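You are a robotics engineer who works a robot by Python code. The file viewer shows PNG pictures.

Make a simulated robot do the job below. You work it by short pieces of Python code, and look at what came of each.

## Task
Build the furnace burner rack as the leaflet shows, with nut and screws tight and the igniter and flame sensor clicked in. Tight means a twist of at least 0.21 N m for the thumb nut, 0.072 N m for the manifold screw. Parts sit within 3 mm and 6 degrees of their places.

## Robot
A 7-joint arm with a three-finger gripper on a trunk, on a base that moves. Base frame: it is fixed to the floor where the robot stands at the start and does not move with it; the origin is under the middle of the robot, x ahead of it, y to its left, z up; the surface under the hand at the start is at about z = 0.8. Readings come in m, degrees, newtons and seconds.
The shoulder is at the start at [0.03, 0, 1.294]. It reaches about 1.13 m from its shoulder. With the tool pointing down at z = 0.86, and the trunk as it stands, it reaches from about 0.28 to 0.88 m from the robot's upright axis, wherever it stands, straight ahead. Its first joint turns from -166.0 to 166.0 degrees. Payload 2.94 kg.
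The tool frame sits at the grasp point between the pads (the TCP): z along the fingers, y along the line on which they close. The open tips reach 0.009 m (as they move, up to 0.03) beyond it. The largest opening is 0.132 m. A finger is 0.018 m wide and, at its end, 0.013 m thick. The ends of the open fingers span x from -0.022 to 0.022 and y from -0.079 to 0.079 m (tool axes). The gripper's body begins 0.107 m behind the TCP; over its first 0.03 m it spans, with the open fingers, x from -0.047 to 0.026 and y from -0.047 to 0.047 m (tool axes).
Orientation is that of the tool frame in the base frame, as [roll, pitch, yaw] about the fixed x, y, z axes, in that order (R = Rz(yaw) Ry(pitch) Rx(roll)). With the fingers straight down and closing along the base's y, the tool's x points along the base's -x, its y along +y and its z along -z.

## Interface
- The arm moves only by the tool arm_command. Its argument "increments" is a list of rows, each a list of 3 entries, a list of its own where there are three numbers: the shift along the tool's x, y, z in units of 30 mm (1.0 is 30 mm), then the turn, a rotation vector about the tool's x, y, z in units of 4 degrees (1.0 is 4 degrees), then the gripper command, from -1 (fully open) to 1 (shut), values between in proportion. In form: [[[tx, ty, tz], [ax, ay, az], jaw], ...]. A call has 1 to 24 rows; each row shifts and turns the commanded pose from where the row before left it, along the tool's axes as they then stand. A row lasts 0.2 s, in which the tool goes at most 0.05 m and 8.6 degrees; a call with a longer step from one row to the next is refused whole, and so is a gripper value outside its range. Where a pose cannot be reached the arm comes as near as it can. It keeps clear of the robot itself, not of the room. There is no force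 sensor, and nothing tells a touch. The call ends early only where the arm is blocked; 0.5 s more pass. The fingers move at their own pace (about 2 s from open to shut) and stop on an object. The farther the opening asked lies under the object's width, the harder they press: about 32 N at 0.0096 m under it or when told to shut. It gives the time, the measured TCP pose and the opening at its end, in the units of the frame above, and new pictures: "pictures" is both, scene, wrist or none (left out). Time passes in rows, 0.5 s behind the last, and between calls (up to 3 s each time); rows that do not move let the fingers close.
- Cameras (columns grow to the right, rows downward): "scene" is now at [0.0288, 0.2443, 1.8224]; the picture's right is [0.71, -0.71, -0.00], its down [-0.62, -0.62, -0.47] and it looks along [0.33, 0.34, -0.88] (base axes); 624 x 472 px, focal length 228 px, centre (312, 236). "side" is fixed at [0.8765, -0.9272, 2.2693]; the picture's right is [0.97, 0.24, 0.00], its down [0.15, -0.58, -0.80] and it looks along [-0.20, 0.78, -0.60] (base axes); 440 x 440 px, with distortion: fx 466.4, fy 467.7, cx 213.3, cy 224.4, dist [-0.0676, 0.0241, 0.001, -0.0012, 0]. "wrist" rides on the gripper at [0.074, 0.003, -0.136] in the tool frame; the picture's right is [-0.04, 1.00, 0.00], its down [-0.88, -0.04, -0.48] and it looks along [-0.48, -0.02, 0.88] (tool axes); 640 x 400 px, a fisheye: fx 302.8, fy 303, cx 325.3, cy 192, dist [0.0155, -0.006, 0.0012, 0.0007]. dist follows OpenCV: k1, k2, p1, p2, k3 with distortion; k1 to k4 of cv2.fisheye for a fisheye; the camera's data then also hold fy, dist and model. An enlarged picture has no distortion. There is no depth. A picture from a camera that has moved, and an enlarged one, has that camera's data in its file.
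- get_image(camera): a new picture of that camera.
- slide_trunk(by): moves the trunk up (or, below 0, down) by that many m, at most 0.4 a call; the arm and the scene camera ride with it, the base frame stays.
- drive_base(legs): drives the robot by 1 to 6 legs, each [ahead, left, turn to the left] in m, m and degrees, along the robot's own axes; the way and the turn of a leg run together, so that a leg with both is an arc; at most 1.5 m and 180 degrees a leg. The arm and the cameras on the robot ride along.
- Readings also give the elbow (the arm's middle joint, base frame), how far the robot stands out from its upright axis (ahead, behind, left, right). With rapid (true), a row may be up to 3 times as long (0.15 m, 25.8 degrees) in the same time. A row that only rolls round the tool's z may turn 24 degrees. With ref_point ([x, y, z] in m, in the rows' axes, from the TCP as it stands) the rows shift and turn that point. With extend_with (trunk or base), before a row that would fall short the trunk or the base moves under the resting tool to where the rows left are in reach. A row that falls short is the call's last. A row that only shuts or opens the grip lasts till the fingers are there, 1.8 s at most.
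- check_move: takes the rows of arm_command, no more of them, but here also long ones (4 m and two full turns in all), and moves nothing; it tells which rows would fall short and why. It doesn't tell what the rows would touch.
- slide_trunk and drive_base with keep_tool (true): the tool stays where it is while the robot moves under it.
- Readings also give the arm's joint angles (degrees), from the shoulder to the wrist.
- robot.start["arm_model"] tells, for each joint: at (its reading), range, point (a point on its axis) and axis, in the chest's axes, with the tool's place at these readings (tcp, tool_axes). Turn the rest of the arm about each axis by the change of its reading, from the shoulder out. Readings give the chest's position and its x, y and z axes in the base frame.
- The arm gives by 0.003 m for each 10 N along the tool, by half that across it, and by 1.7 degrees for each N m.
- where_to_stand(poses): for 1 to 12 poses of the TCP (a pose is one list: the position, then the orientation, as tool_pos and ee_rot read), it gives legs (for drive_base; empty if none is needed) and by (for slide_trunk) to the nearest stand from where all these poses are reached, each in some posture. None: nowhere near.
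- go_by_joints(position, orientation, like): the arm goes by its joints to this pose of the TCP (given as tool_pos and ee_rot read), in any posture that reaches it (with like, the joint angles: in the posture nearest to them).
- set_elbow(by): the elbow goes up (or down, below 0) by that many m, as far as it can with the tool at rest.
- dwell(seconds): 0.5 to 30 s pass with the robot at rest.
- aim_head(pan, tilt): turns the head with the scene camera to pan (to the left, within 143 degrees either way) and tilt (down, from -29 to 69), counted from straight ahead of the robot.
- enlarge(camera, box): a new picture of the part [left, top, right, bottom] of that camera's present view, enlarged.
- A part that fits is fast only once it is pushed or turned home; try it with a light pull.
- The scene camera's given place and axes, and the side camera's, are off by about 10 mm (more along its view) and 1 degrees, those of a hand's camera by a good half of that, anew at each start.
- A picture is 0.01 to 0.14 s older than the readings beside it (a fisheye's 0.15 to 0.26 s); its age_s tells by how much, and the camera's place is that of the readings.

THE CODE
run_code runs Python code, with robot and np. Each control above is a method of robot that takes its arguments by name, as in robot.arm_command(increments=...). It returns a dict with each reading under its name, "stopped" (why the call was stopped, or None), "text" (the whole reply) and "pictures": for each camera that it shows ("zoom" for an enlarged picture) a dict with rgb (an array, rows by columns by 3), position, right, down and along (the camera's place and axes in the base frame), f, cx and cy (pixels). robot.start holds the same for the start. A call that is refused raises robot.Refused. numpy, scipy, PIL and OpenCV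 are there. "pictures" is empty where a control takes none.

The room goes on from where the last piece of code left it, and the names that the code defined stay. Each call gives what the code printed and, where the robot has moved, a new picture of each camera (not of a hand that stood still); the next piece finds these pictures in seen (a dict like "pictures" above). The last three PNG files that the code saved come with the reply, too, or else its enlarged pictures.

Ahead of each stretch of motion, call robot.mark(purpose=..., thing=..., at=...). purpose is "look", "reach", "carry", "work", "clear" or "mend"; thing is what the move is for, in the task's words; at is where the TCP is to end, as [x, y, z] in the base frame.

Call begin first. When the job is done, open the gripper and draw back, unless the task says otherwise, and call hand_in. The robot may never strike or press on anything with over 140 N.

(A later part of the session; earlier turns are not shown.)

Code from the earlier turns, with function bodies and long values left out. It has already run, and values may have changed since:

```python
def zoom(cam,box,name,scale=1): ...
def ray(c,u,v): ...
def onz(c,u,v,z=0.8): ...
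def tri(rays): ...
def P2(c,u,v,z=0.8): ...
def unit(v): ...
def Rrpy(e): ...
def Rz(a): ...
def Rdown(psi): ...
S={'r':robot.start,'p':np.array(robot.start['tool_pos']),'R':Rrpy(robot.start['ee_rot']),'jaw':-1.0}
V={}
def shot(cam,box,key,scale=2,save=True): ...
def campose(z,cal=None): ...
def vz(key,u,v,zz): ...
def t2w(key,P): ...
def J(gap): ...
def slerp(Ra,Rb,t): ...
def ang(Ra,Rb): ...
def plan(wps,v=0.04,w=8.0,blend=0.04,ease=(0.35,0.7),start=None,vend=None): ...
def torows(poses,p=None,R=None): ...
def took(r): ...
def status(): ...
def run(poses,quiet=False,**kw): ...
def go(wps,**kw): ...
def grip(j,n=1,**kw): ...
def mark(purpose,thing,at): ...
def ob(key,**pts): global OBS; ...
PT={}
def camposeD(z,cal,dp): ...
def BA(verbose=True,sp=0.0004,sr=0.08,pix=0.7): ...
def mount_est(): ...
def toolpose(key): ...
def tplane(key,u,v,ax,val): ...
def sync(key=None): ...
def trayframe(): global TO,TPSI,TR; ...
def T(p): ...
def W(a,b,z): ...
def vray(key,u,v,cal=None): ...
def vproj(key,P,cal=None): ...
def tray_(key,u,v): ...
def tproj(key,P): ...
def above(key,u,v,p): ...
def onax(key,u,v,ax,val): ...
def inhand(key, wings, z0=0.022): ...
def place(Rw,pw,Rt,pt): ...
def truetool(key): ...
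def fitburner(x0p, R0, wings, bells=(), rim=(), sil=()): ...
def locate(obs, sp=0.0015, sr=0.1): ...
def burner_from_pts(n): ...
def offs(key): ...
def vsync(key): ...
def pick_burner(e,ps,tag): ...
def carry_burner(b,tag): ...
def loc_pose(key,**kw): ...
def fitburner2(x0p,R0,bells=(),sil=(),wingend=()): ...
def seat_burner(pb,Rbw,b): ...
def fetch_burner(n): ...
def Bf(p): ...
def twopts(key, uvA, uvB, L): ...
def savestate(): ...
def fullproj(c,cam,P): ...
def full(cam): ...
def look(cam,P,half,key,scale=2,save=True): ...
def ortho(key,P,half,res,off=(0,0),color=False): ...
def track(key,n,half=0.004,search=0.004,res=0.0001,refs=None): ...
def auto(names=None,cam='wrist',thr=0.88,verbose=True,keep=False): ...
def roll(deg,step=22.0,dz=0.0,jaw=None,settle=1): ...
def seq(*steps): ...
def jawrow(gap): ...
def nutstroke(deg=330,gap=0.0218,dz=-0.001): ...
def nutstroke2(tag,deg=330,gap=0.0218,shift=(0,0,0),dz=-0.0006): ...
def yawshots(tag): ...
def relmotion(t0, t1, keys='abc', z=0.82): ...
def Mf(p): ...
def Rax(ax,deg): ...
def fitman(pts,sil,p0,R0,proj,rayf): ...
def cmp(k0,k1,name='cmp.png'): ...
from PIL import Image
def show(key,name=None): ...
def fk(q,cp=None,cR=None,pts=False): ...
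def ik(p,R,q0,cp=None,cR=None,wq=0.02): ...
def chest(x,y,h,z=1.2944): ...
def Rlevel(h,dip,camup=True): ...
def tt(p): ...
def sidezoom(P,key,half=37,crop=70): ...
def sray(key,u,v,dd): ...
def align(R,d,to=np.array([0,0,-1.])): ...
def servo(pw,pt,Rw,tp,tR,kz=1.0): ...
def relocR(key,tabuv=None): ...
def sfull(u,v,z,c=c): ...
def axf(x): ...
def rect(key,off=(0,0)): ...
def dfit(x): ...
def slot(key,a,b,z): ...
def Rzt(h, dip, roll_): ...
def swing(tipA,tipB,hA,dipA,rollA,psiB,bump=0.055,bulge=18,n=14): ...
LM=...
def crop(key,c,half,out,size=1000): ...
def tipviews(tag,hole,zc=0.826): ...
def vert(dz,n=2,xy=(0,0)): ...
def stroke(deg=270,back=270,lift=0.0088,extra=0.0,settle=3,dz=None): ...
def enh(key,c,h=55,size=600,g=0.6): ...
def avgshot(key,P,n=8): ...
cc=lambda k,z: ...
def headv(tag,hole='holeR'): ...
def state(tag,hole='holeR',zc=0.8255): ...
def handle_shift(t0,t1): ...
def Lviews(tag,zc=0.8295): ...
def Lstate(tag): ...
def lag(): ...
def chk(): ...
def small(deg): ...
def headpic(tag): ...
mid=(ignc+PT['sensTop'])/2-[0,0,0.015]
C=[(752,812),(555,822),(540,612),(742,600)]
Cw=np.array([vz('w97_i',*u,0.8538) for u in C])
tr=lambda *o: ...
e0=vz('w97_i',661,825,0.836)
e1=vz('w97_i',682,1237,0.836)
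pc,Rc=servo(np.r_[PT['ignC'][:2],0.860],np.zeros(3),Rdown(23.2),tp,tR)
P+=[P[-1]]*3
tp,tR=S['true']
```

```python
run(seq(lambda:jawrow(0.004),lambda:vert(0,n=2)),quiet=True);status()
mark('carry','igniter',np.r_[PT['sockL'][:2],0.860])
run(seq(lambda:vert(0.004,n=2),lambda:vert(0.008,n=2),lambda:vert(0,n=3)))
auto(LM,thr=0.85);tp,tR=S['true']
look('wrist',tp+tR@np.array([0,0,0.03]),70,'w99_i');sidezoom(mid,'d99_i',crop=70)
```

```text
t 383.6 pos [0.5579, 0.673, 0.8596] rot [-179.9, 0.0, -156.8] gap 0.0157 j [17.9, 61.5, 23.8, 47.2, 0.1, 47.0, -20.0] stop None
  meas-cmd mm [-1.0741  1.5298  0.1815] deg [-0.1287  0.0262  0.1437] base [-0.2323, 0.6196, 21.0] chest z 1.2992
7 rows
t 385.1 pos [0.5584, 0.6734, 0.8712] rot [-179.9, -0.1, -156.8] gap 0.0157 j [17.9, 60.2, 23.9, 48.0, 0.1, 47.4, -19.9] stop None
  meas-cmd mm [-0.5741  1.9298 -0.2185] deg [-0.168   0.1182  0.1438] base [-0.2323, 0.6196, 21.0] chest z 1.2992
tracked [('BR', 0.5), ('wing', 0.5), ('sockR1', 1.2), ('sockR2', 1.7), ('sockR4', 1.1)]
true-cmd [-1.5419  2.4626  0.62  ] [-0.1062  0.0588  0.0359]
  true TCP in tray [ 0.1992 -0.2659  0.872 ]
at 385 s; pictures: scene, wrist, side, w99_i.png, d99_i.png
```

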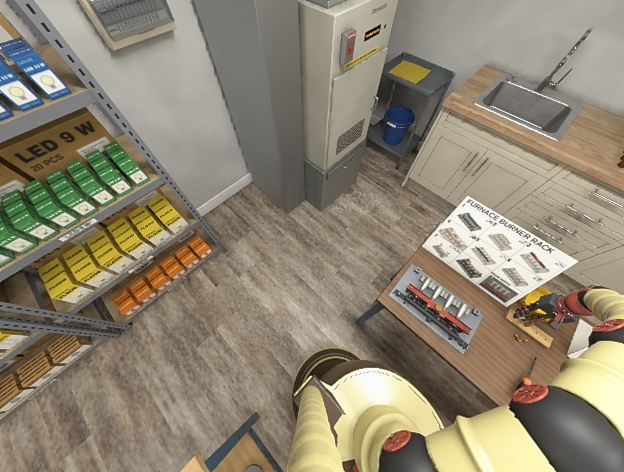

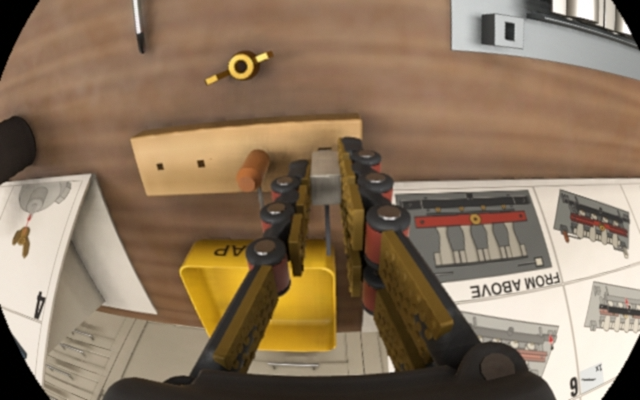

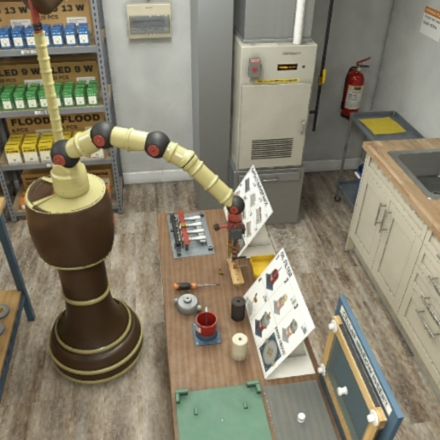

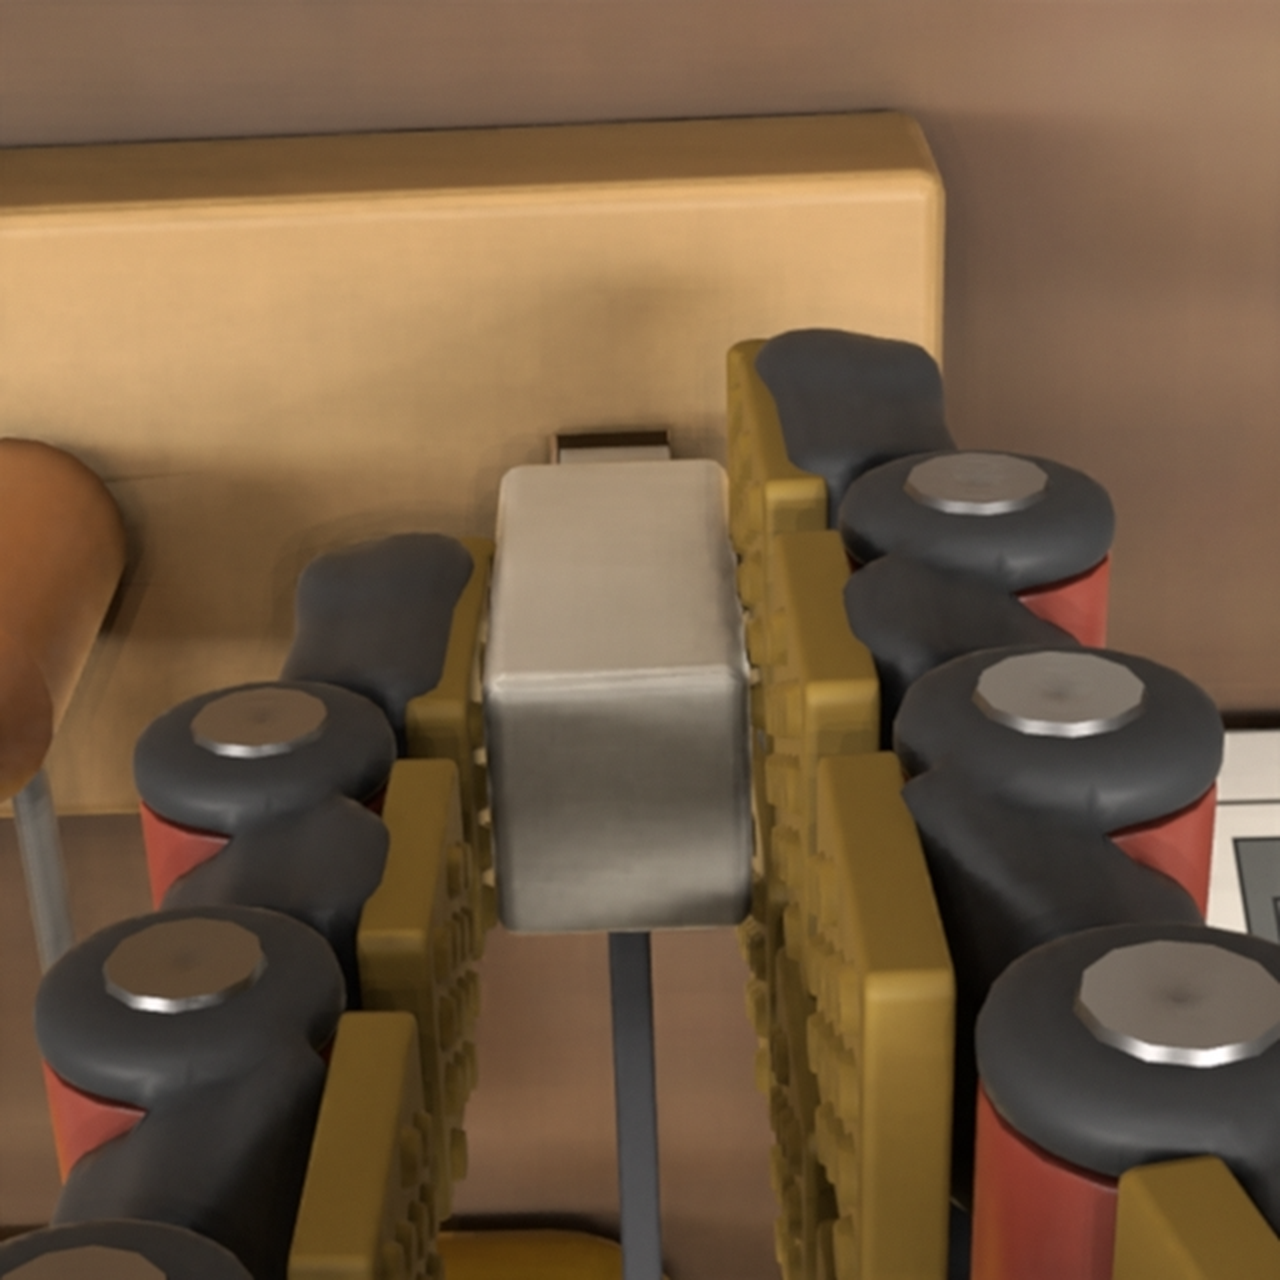

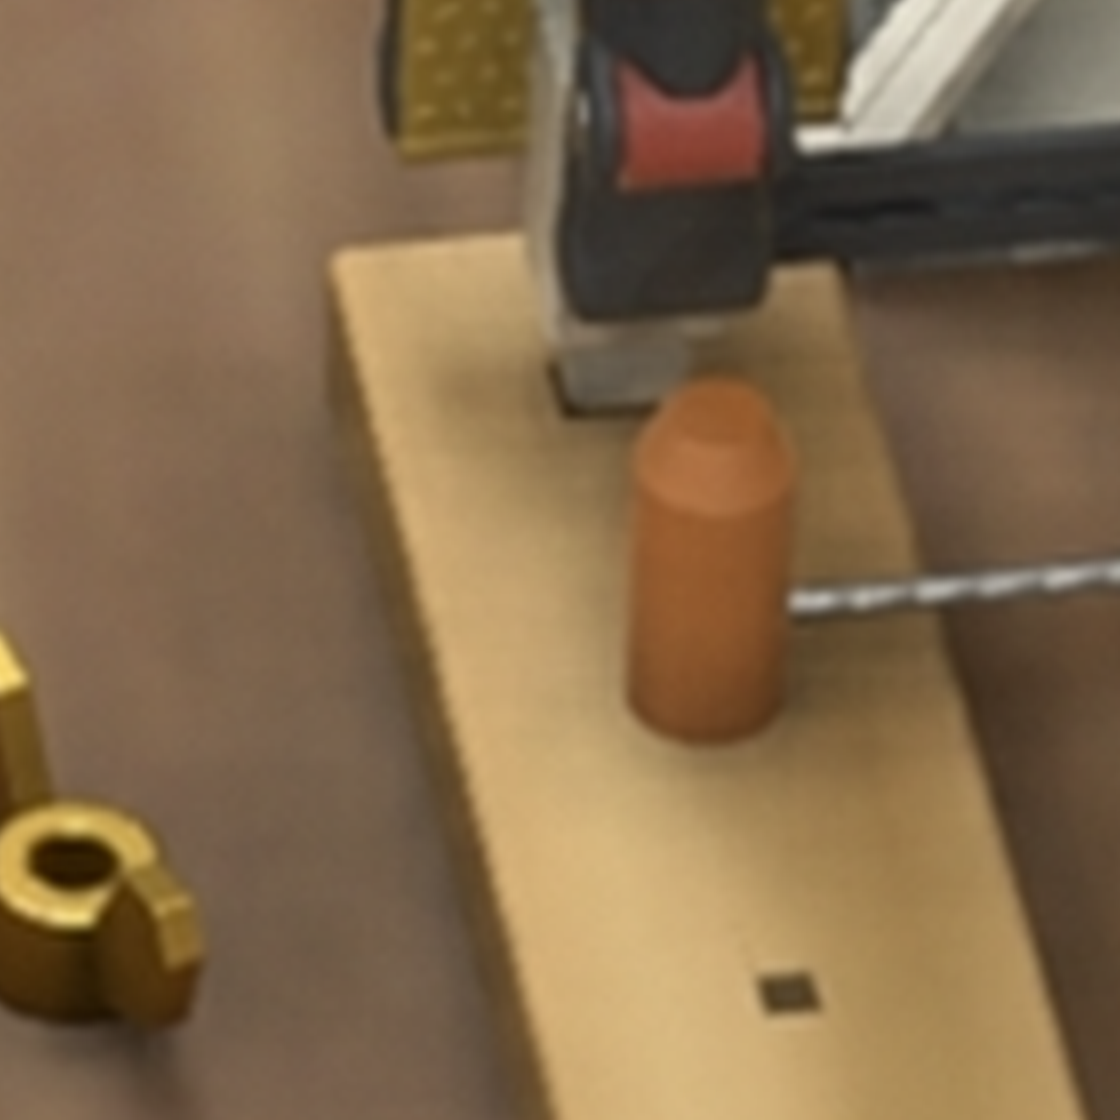

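```python
print(TPSI)
RS=Rdown(TPSI-90);sl=PT['sockL'];pS=np.r_[sl[:2],0.8845]+[0.0012,-0.0003,0]
p0=S['p'].copy();R0=S['R']
wps=[(p0+[0,0,0.045],R0,None),(W(0.15,-0.14,0.925),slerp(R0,RS,0.25),None),(pS+[0,0,0.035],RS,None),(pS,RS,None)]
P=plan(wps,v=0.036,w=8,blend=0.03,ease=(0.3,0.6));P+=[P[-1]]*4
for a,A,jj in P: print(np.round(T(a),3),np.round(T(a+A@np.array([-0.062,0,0.03])),3))
print(robot.check_move(increments=torows(P[1::2]))['text'][:300])
run(P)
auto(LM,thr=0.85);tp,tR=S['true']
look('wrist',sl+[0,0,0.005],54,'w100_s');look('scene',sl,52,'s100_s');sidezoom(sl+[0,0,0.03],'d100_s',crop=70)
```

```text
24.99438240092871
[ 0.2   -0.269  0.882] [ 0.262 -0.271  0.852]
[ 0.199 -0.267  0.904] [ 0.261 -0.27   0.874]
[ 0.188 -0.239  0.918] [ 0.25  -0.246  0.888]
[ 0.175 -0.205  0.921] [ 0.236 -0.219  0.891]
[ 0.162 -0.172  0.923] [ 0.221 -0.192  0.893]
[ 0.151 -0.138  0.924] [ 0.208 -0.164  0.894]
[ 0.145 -0.103  0.924] [ 0.198 -0.137  0.894]
[ 0.141 -0.069  0.924] [ 0.188 -0.11   0.894]
[ 0.137 -0.036  0.923] [ 0.178 -0.082  0.893]
[ 0.133 -0.002  0.922] [ 0.167 -0.054  0.892]
[0.128 0.032 0.922] [ 0.155 -0.024  0.892]
[0.124 0.066 0.921] [0.143 0.006 0.891]
[0.12  0.099 0.92 ] [0.13  0.038 0.89 ]
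[0.116 0.133 0.915] [0.117 0.071 0.885]
[0.115 0.139 0.895] [0.115 0.077 0.865]
[0.115 0.139 0.884] [0.115 0.077 0.854]
[0.115 0.139 0.884] [0.115 0.077 0.854]
[0.115 0.139 0.884] [0.115 0.077 0.854]
[0.115 0.139 0.884] [0.115 0.077 0.854]
[0.115 0.139 0.884] [0.115 0.077 0.854]
every row is in reach
20 rows
t 390.0 pos [0.3084, 1.006, 0.8828] rot [-180.0, 0.2, 115.1] gap 0.0157 j [-15.3, 40.0, 36.7, 70.7, -0.4, 32.3, 101.6] stop None
  meas-cmd mm [-1.3943  0.6315 -1.7   ] deg [-0.1812 -0.0847  0.1056] base [-0.2323, 0.6196, 21.0] chest z 1.2988
tracked [('FL', 1.9), ('BL', 0.8), ('BR', 0.5), ('pinL', 1.8), ('sockR1', 0.7)]
true-cmd [-1.7318  0.6883 -1.5406] [-0.1879 -0.0763  0.1576]
  true TCP in tray [0.1136 0.1404 0.883 ]
at 390 s; pictures: scene, wrist, side, w100_s.png, s100_s.png, d100_s.png
```

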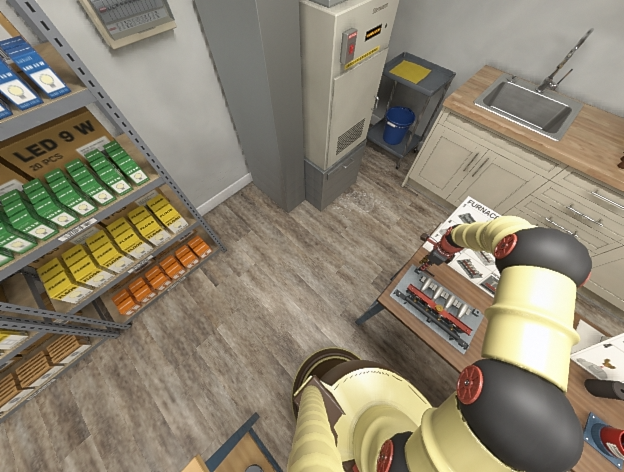

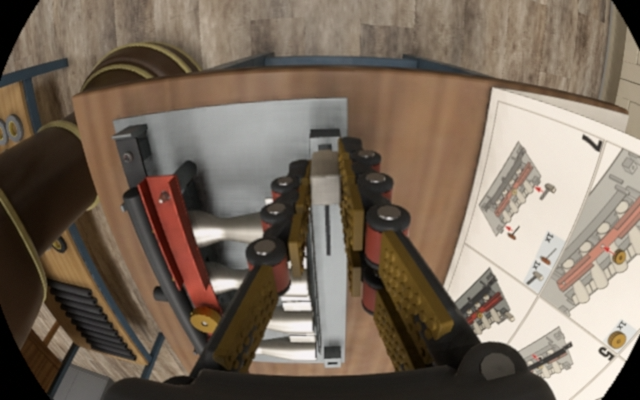

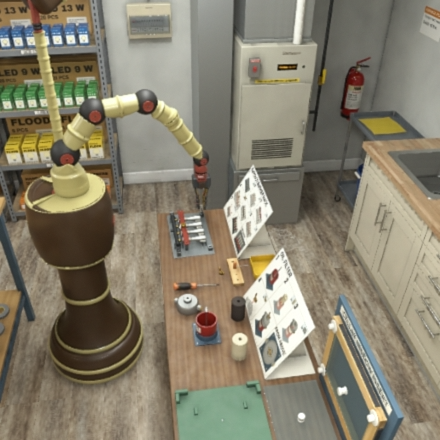

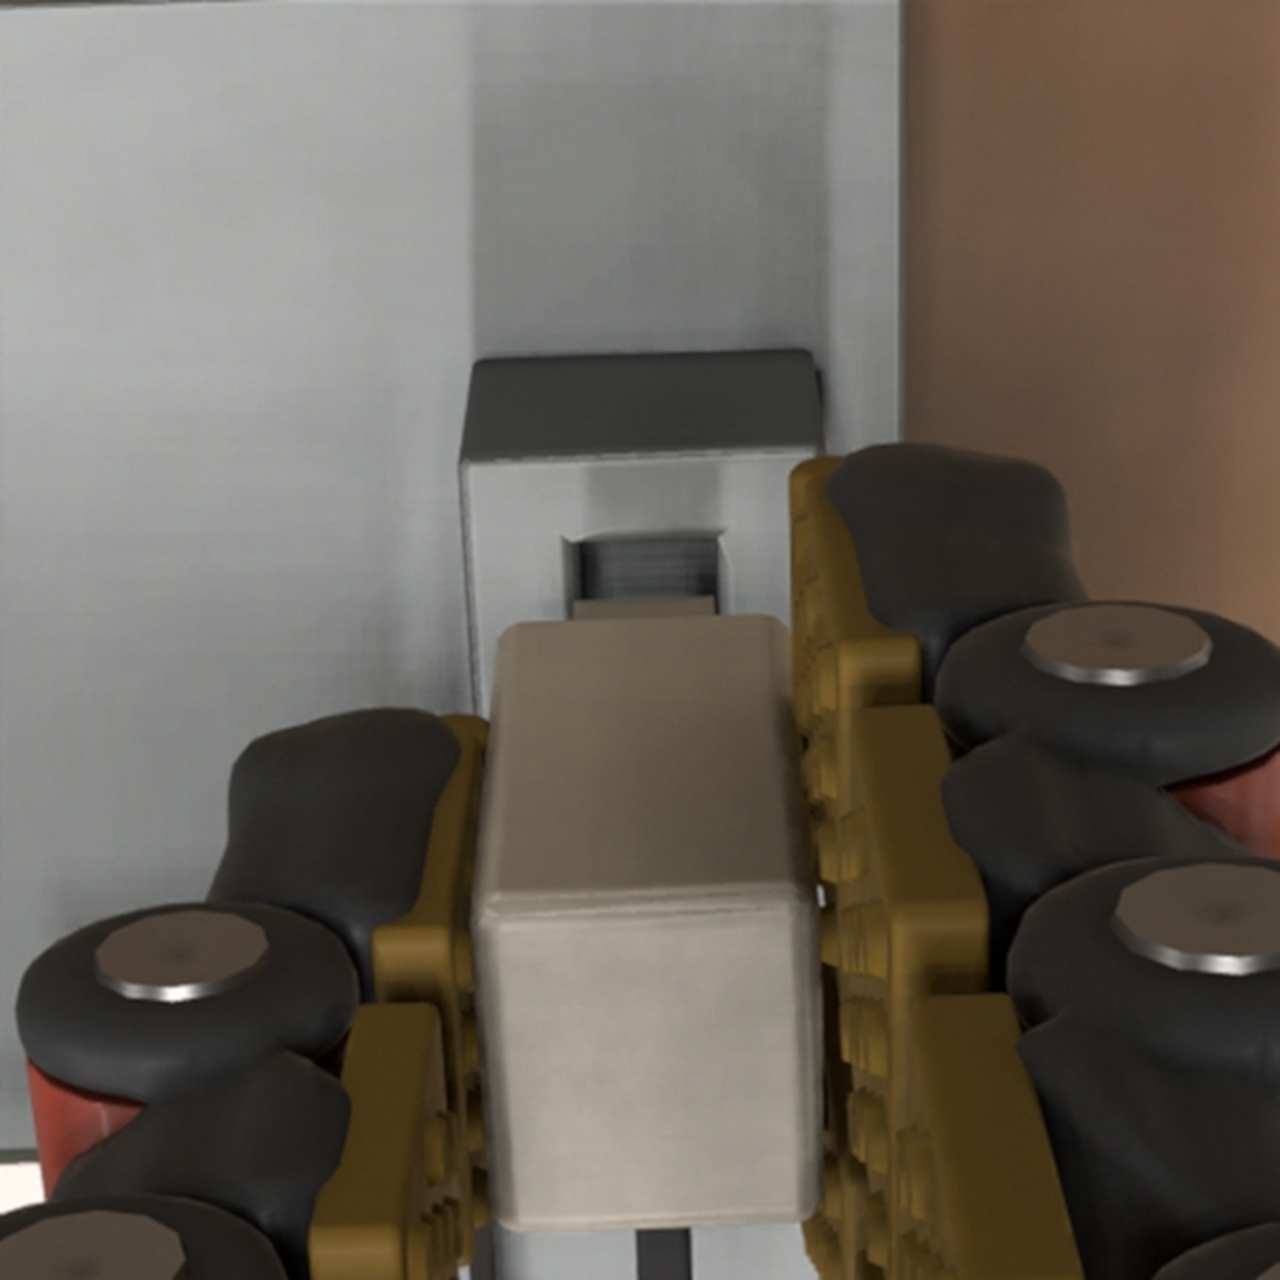

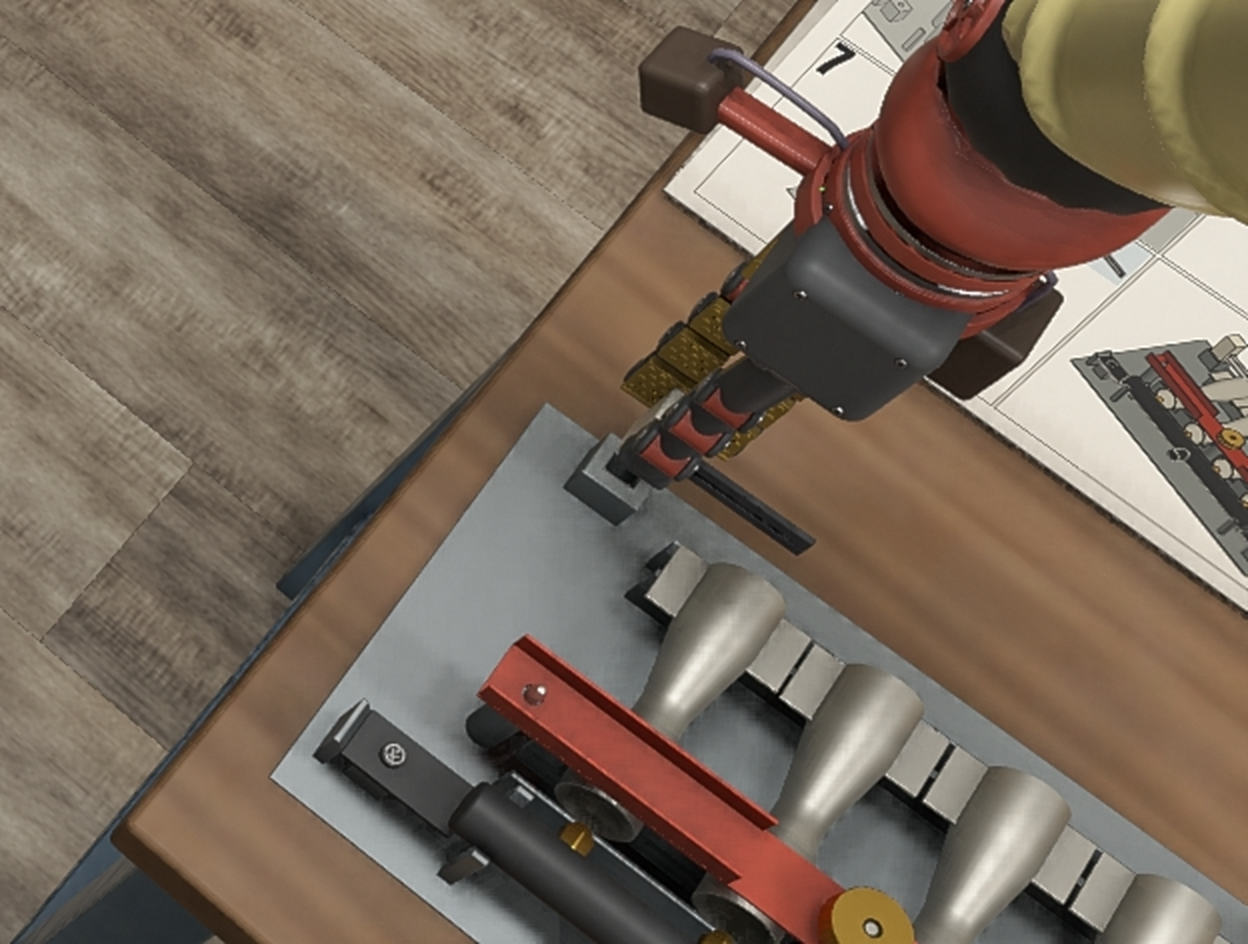

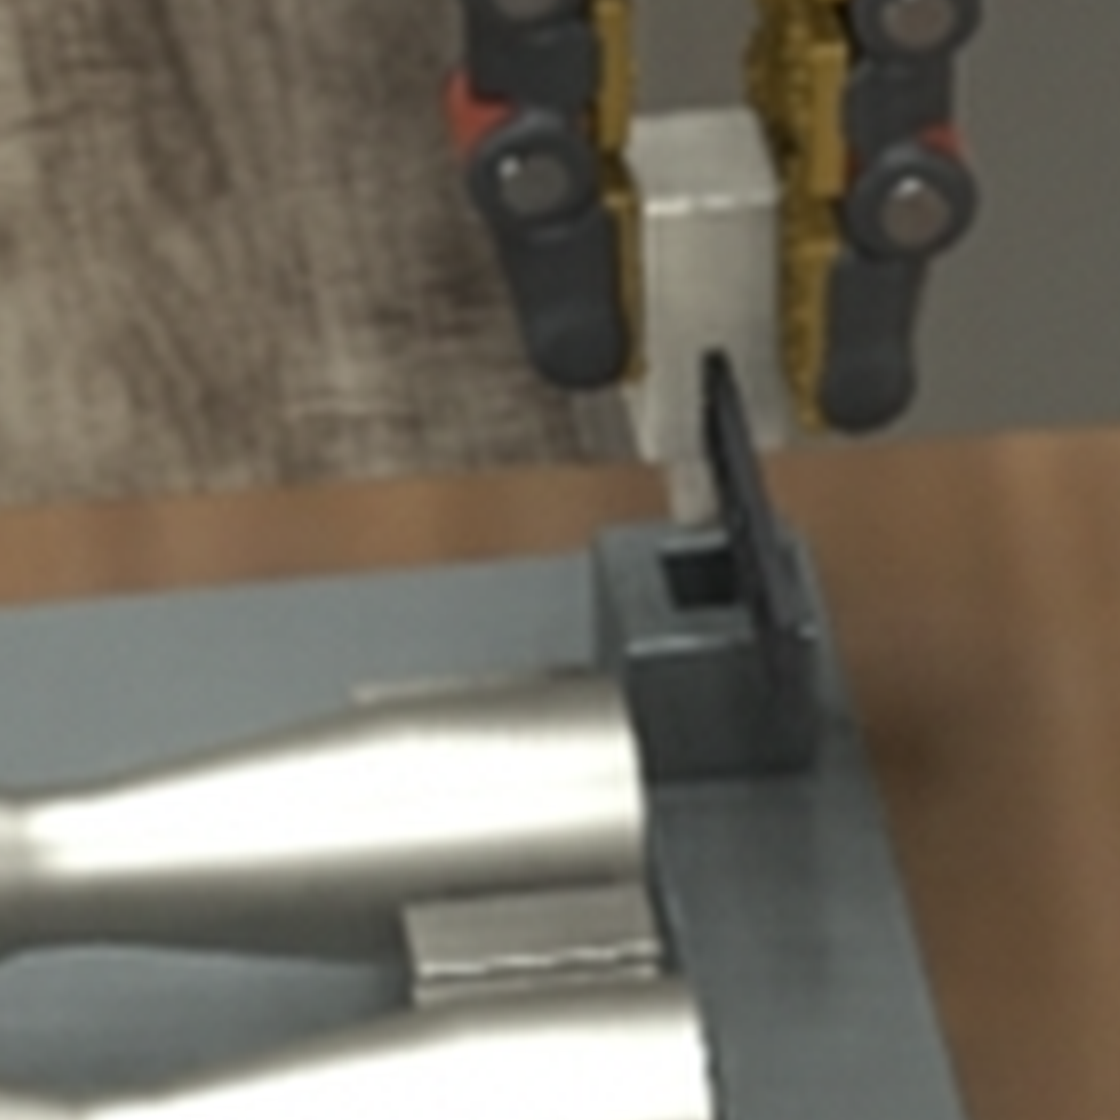

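```python
zs=tt(sl)[2];print(zs)
for n,u,z in (('peg',(574,601),0.0524),('peg',(714,597),0.0524),('hole',(571,541),zs+0.0007),('hole',(719,537),zs+0.0007),('holeouter',(561,534),zs),('holeouter',(728,528),zs),('blk',(461,461),zs),('blk',(823,450),zs),('body',(500,626),0.041),('body',(790,617),0.041),('top',(476,905),0.0063),('top',(815,895),0.0063),('top',(498,1232),0.0063),('top',(822,1220),0.0063)):
    print(n,np.round(tplane('w100_s',*u,2,z),4))
print([np.round(tt(PT[k]),4) for k in ('sockL','sockL1','sockL2','sockL3','sockL4')])
```

```text
0.06318625535402671
peg [ 0.0059 -0.0038  0.0524]
peg [0.0059 0.0042 0.0524]
hole [ 0.0054 -0.0042  0.0639]
hole [0.0053 0.0047 0.0639]
holeouter [ 0.0061 -0.0048  0.0632]
holeouter [0.0061 0.0052 0.0632]
blk [ 0.0108 -0.0105  0.0632]
blk [0.0108 0.0109 0.0632]
body [ 0.0089 -0.0075  0.041 ]
body [0.0089 0.0081 0.041 ]
top [ 0.009  -0.0073  0.0063]
top [0.009  0.0079 0.0063]
top [-0.0081 -0.0073  0.0063]
top [-0.008   0.0081  0.0063]
[array([-0.0004,  0.0003,  0.0632]), array([0.011 , 0.0106, 0.0631]), array([-0.0121,  0.0107,  0.0632]), array([-0.0121, -0.0107,  0.0633]), array([ 0.0109, -0.0105,  0.0632])]
at 390 s; pictures: none, as the robot has not moved
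```

```python
d=tR@np.array([-0.0009,0.0001,0])
run(seq(lambda:vert(-0.004,n=1,xy=d[:2]),lambda:vert(-0.012,n=4),lambda:vert(0,n=3)))
auto(LM,thr=0.85);tp,tR=S['true']
look('wrist',sl+[0,0,0.005],54,'w101_s');sidezoom(sl+[0,0,0.03],'d101_s',crop=70)
```

```text
8 rows
t 391.7 pos [0.3075, 1.006, 0.8675] rot [-180.0, 0.3, 115.1] gap 0.0157 j [-15.2, 41.7, 36.9, 69.8, -0.4, 31.4, 101.6] stop None
  meas-cmd mm [-2.7674  1.4036 -1.    ] deg [-0.2718 -0.127   0.1056] base [-0.2323, 0.6196, 21.0] chest z 1.2988
tracked [('FL', 1.9), ('BL', 0.7), ('BR', 0.5), ('pinL', 1.6)]
true-cmd [-2.099   0.5607 -1.0705] [-0.2273 -0.0026  0.1436]
  true TCP in tray [0.1133 0.1396 0.8674]
at 392 s; pictures: scene, wrist, side, w101_s.png, d101_s.png
```

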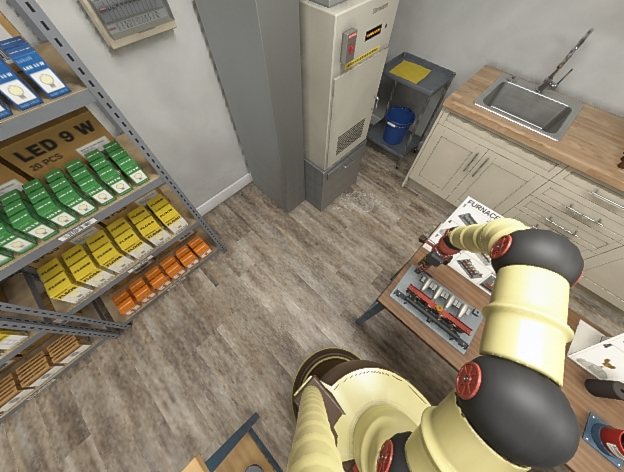

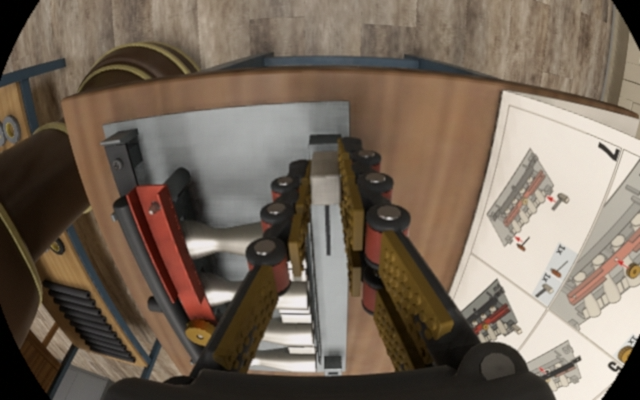

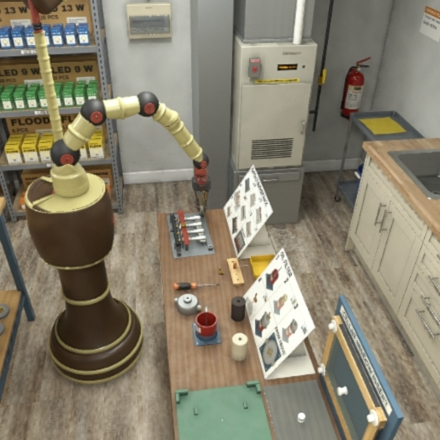

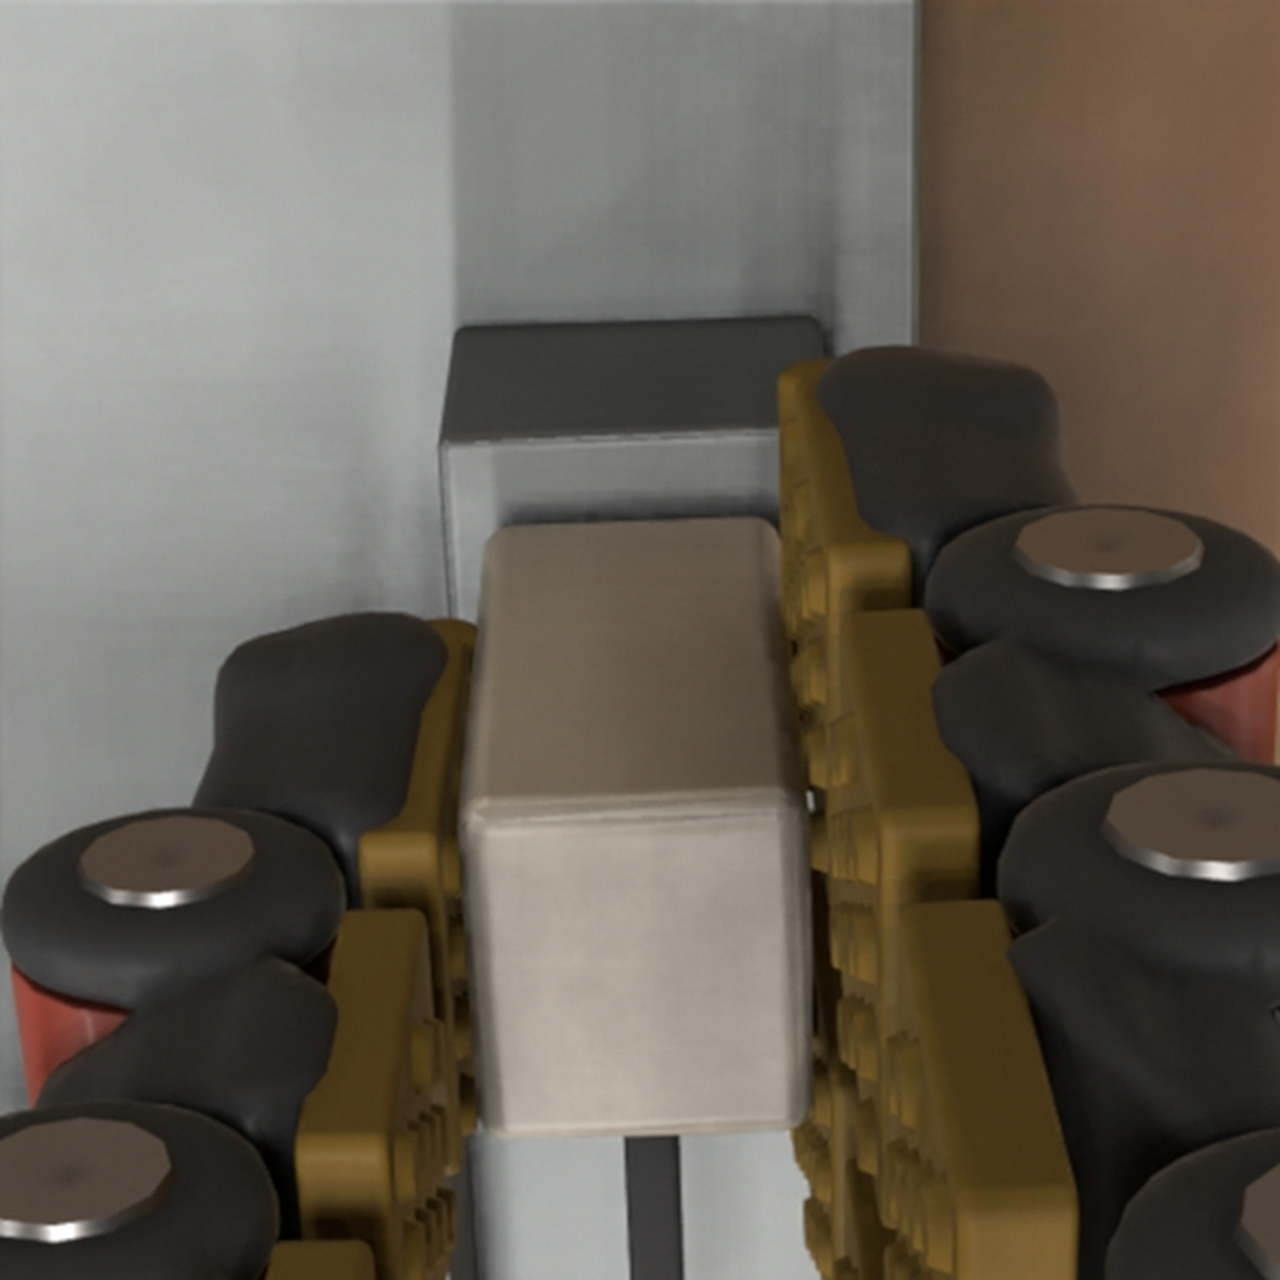

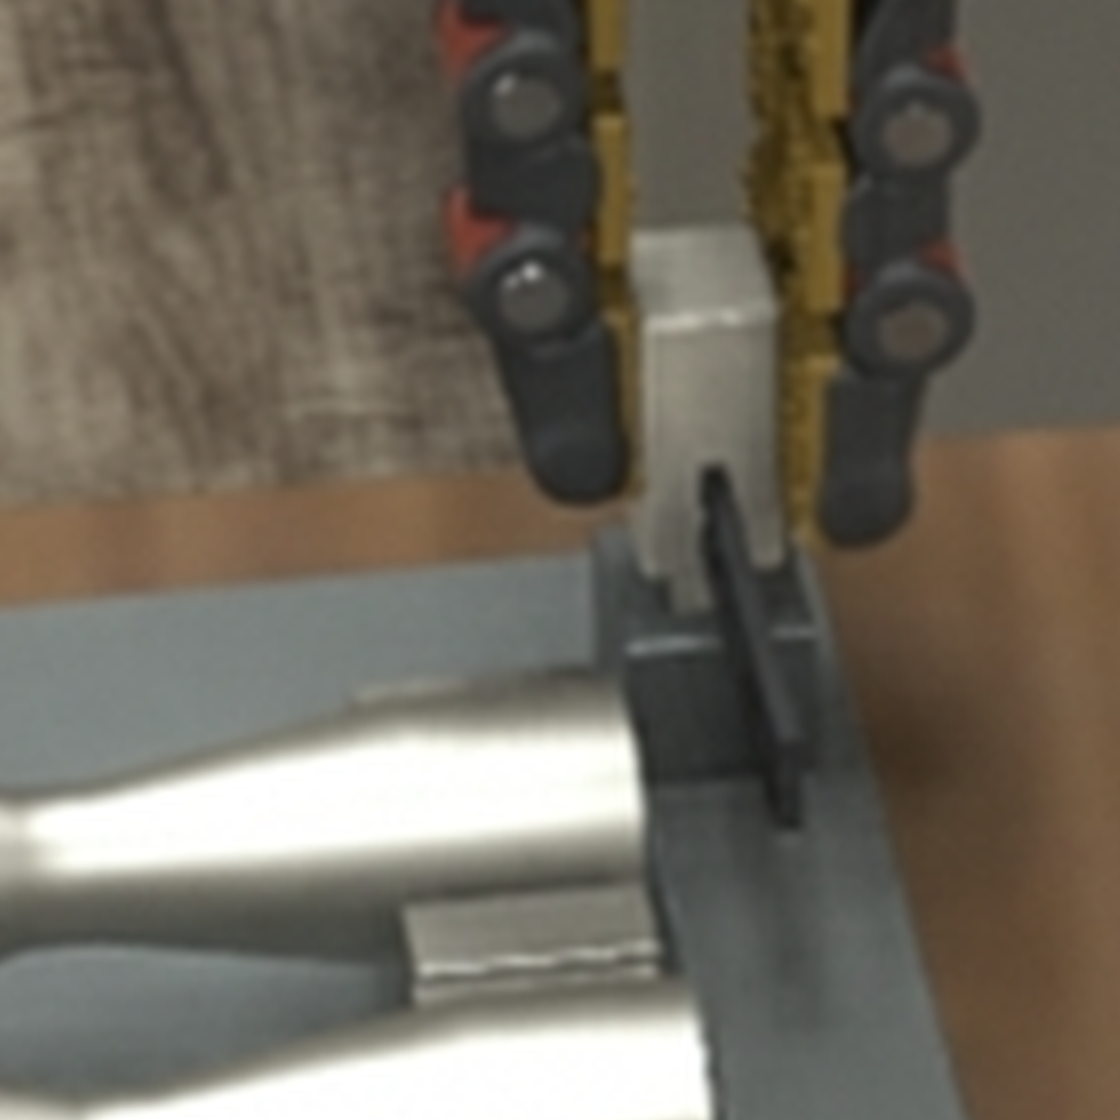

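```python
mark('work','igniter',S['p']+[0,0,-0.0075])
run(seq(lambda:vert(-0.0135,n=6),lambda:vert(0,n=3)))
auto(LM,thr=0.85);tp,tR=S['true']
look('wrist',sl+[0,0,0.012],54,'w102_s');sidezoom(sl+[0,0,0.03],'d102_s',crop=70)
```

```text
9 rows
t 393.6 pos [0.3096, 1.0046, 0.8625] rot [-180.0, 0.2, 115.1] gap 0.0157 j [-15.2, 42.9, 36.7, 68.8, -0.4, 31.5, 101.5] stop None
  meas-cmd mm [-0.6674  0.0036  7.5   ] deg [-0.1812 -0.0847  0.1056] base [-0.2323, 0.6196, 21.0] chest z 1.2991
tracked [('FL', 1.7), ('BL', 0.9), ('pinL', 2.0)]
true-cmd [-1.7396  0.259   6.9405] [-0.2057 -0.0962  0.0513]
  true TCP in tray [0.1135 0.1392 0.8619]
at 394 s; pictures: scene, wrist, side, w102_s.png, d102_s.png
```

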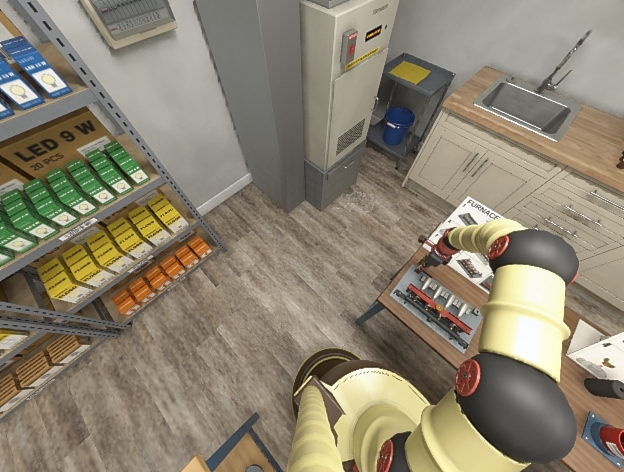

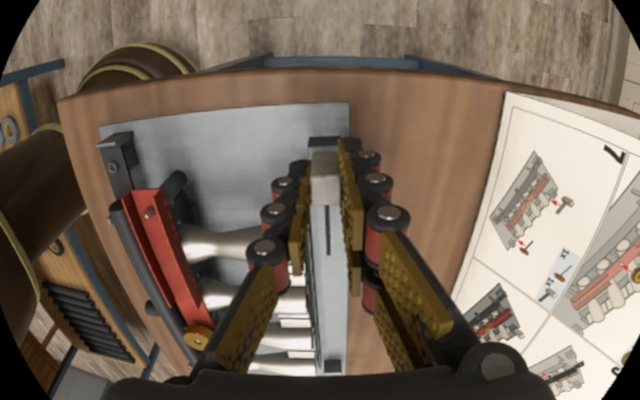

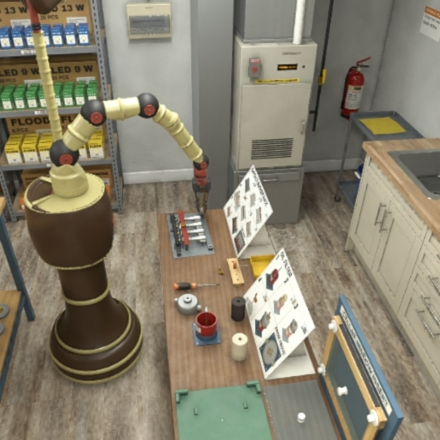

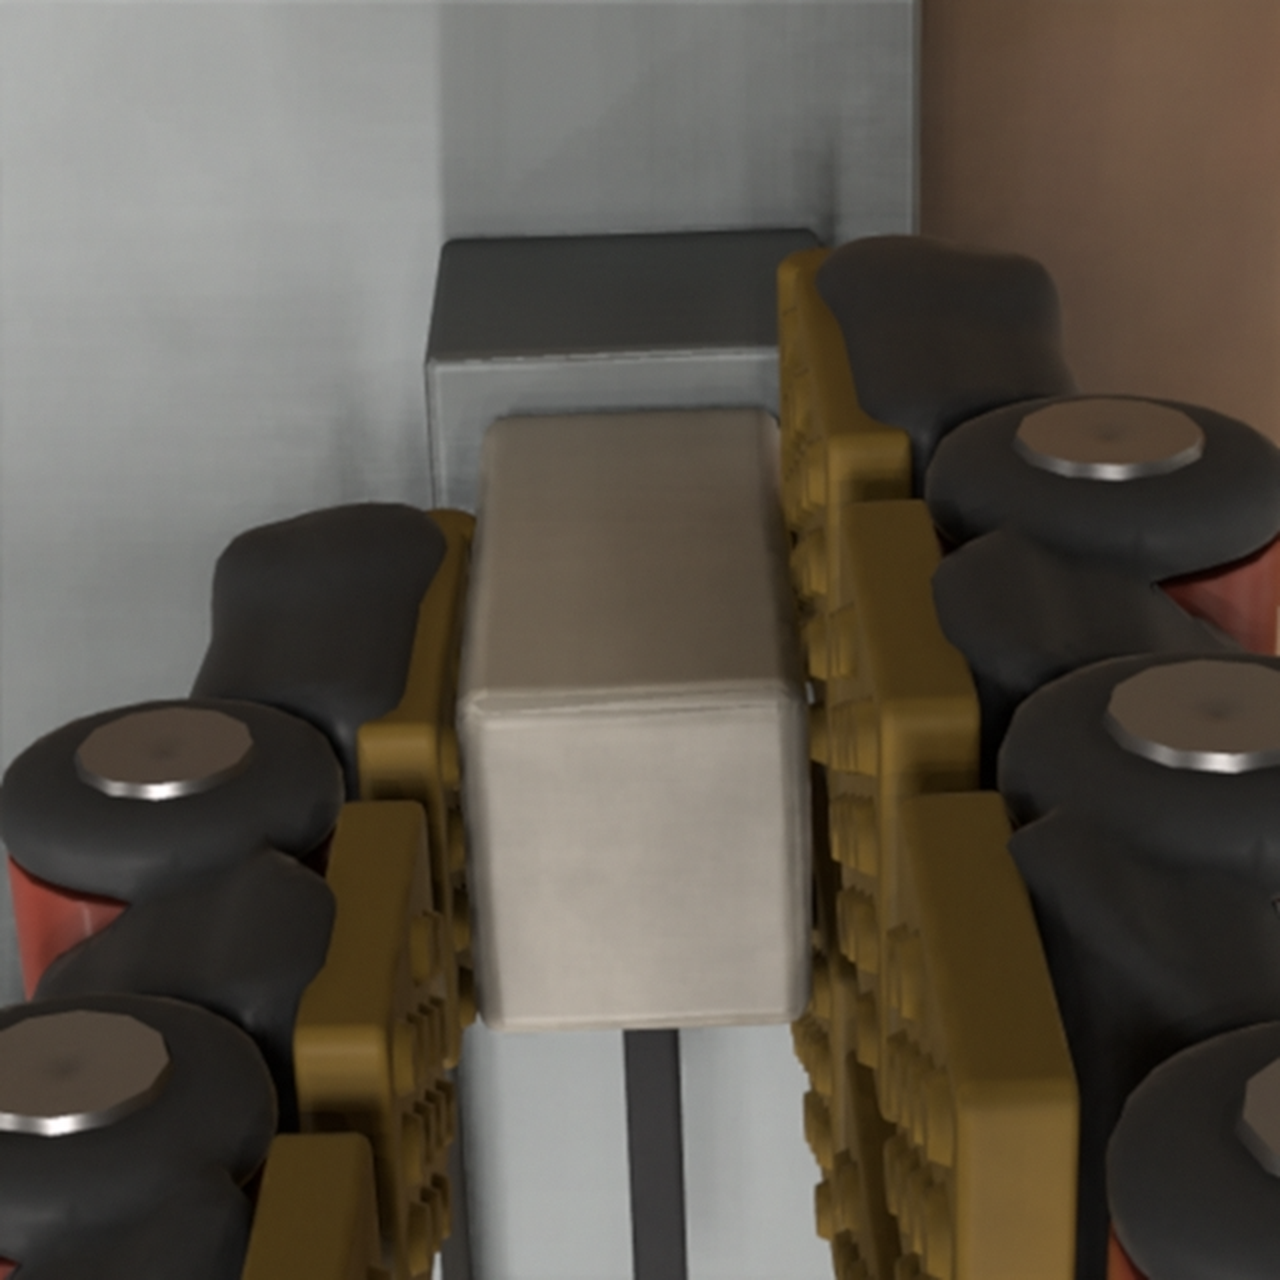

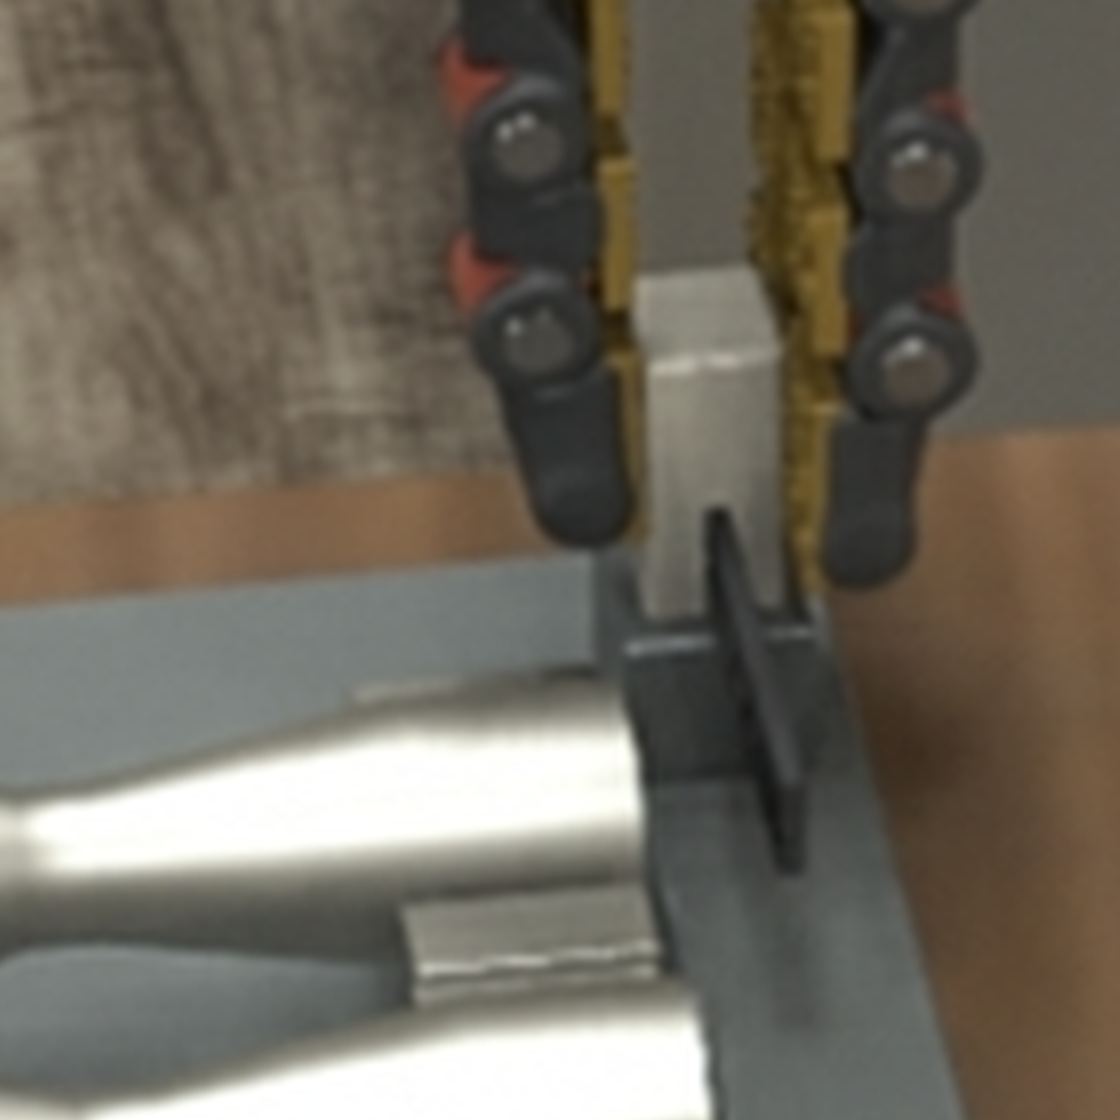

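```python
def sideavg(P,key,n=8,h=22,size=1000,g=0.7):
    uv,_=fullproj(full('side'),'side',P)
    A=[shot('side',[uv[0]-37,uv[1]-37,uv[0]+37,uv[1]+37],key,scale=8,save=False)['rgb'].astype(float) for i in range(n)]
    a=np.mean(A,0);V[key]['avg']=a;return a
def sidecrop(key,c,h,size=900,g=0.7):
    a=V[key]['avg'];im=Image.fromarray((np.clip(a/255,0,1)**g*255).astype(np.uint8)).resize((3520,3520),Image.LANCZOS)
    return np.asarray(im.crop((c[0]-h,c[1]-h,c[0]+h,c[1]+h)).resize((size,size),Image.LANCZOS))
sideavg(sl+[0,0,0.03],'dA');o=np.array(V['d102_s']['off'])
Image.fromarray(sidecrop('dA',o+[715,610],150)).save('cmp.png')
# predicted places, anchored on the socket's near-left top corner
f=lambda a,b,z: vproj('dA',W(a,b,z))
s0=f(0.1141-0.0107,0.1401-0.0116,0.8198)
for g_ in (0,0.001): print(g_,(f(0.1141-0.0077,0.1401-0.0086,0.8198+g_)-s0)*3,(f(0.1141-0.0077,0.1401-0.0086,0.8198+g_+0.0347)-s0)*3)
print('socket foot',(f(0.1141-0.0107,0.1401-0.0116,0.7994)-s0)*3,'back corner',(f(0.1141-0.0107,0.1401+0.0116,0.8198)-s0)*3)
look('scene',sl,52,'s102_s',save=False);cc=vproj('s102_s',sl).round().astype(int);Image.fromarray(enh('s102_s',cc,h=70,size=900)).save('cmp2.png')
```

```text
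0 [ 66.6446 -55.3959] [  47.3485 -817.3774]
0.001 [ 66.0931 -77.1763] [  46.7875 -839.5274]
socket foot [ 11.5337 442.2659] back corner [ -99.6252 -357.127 ]
at 394 s; pictures: cmp.png, cmp2.png
```

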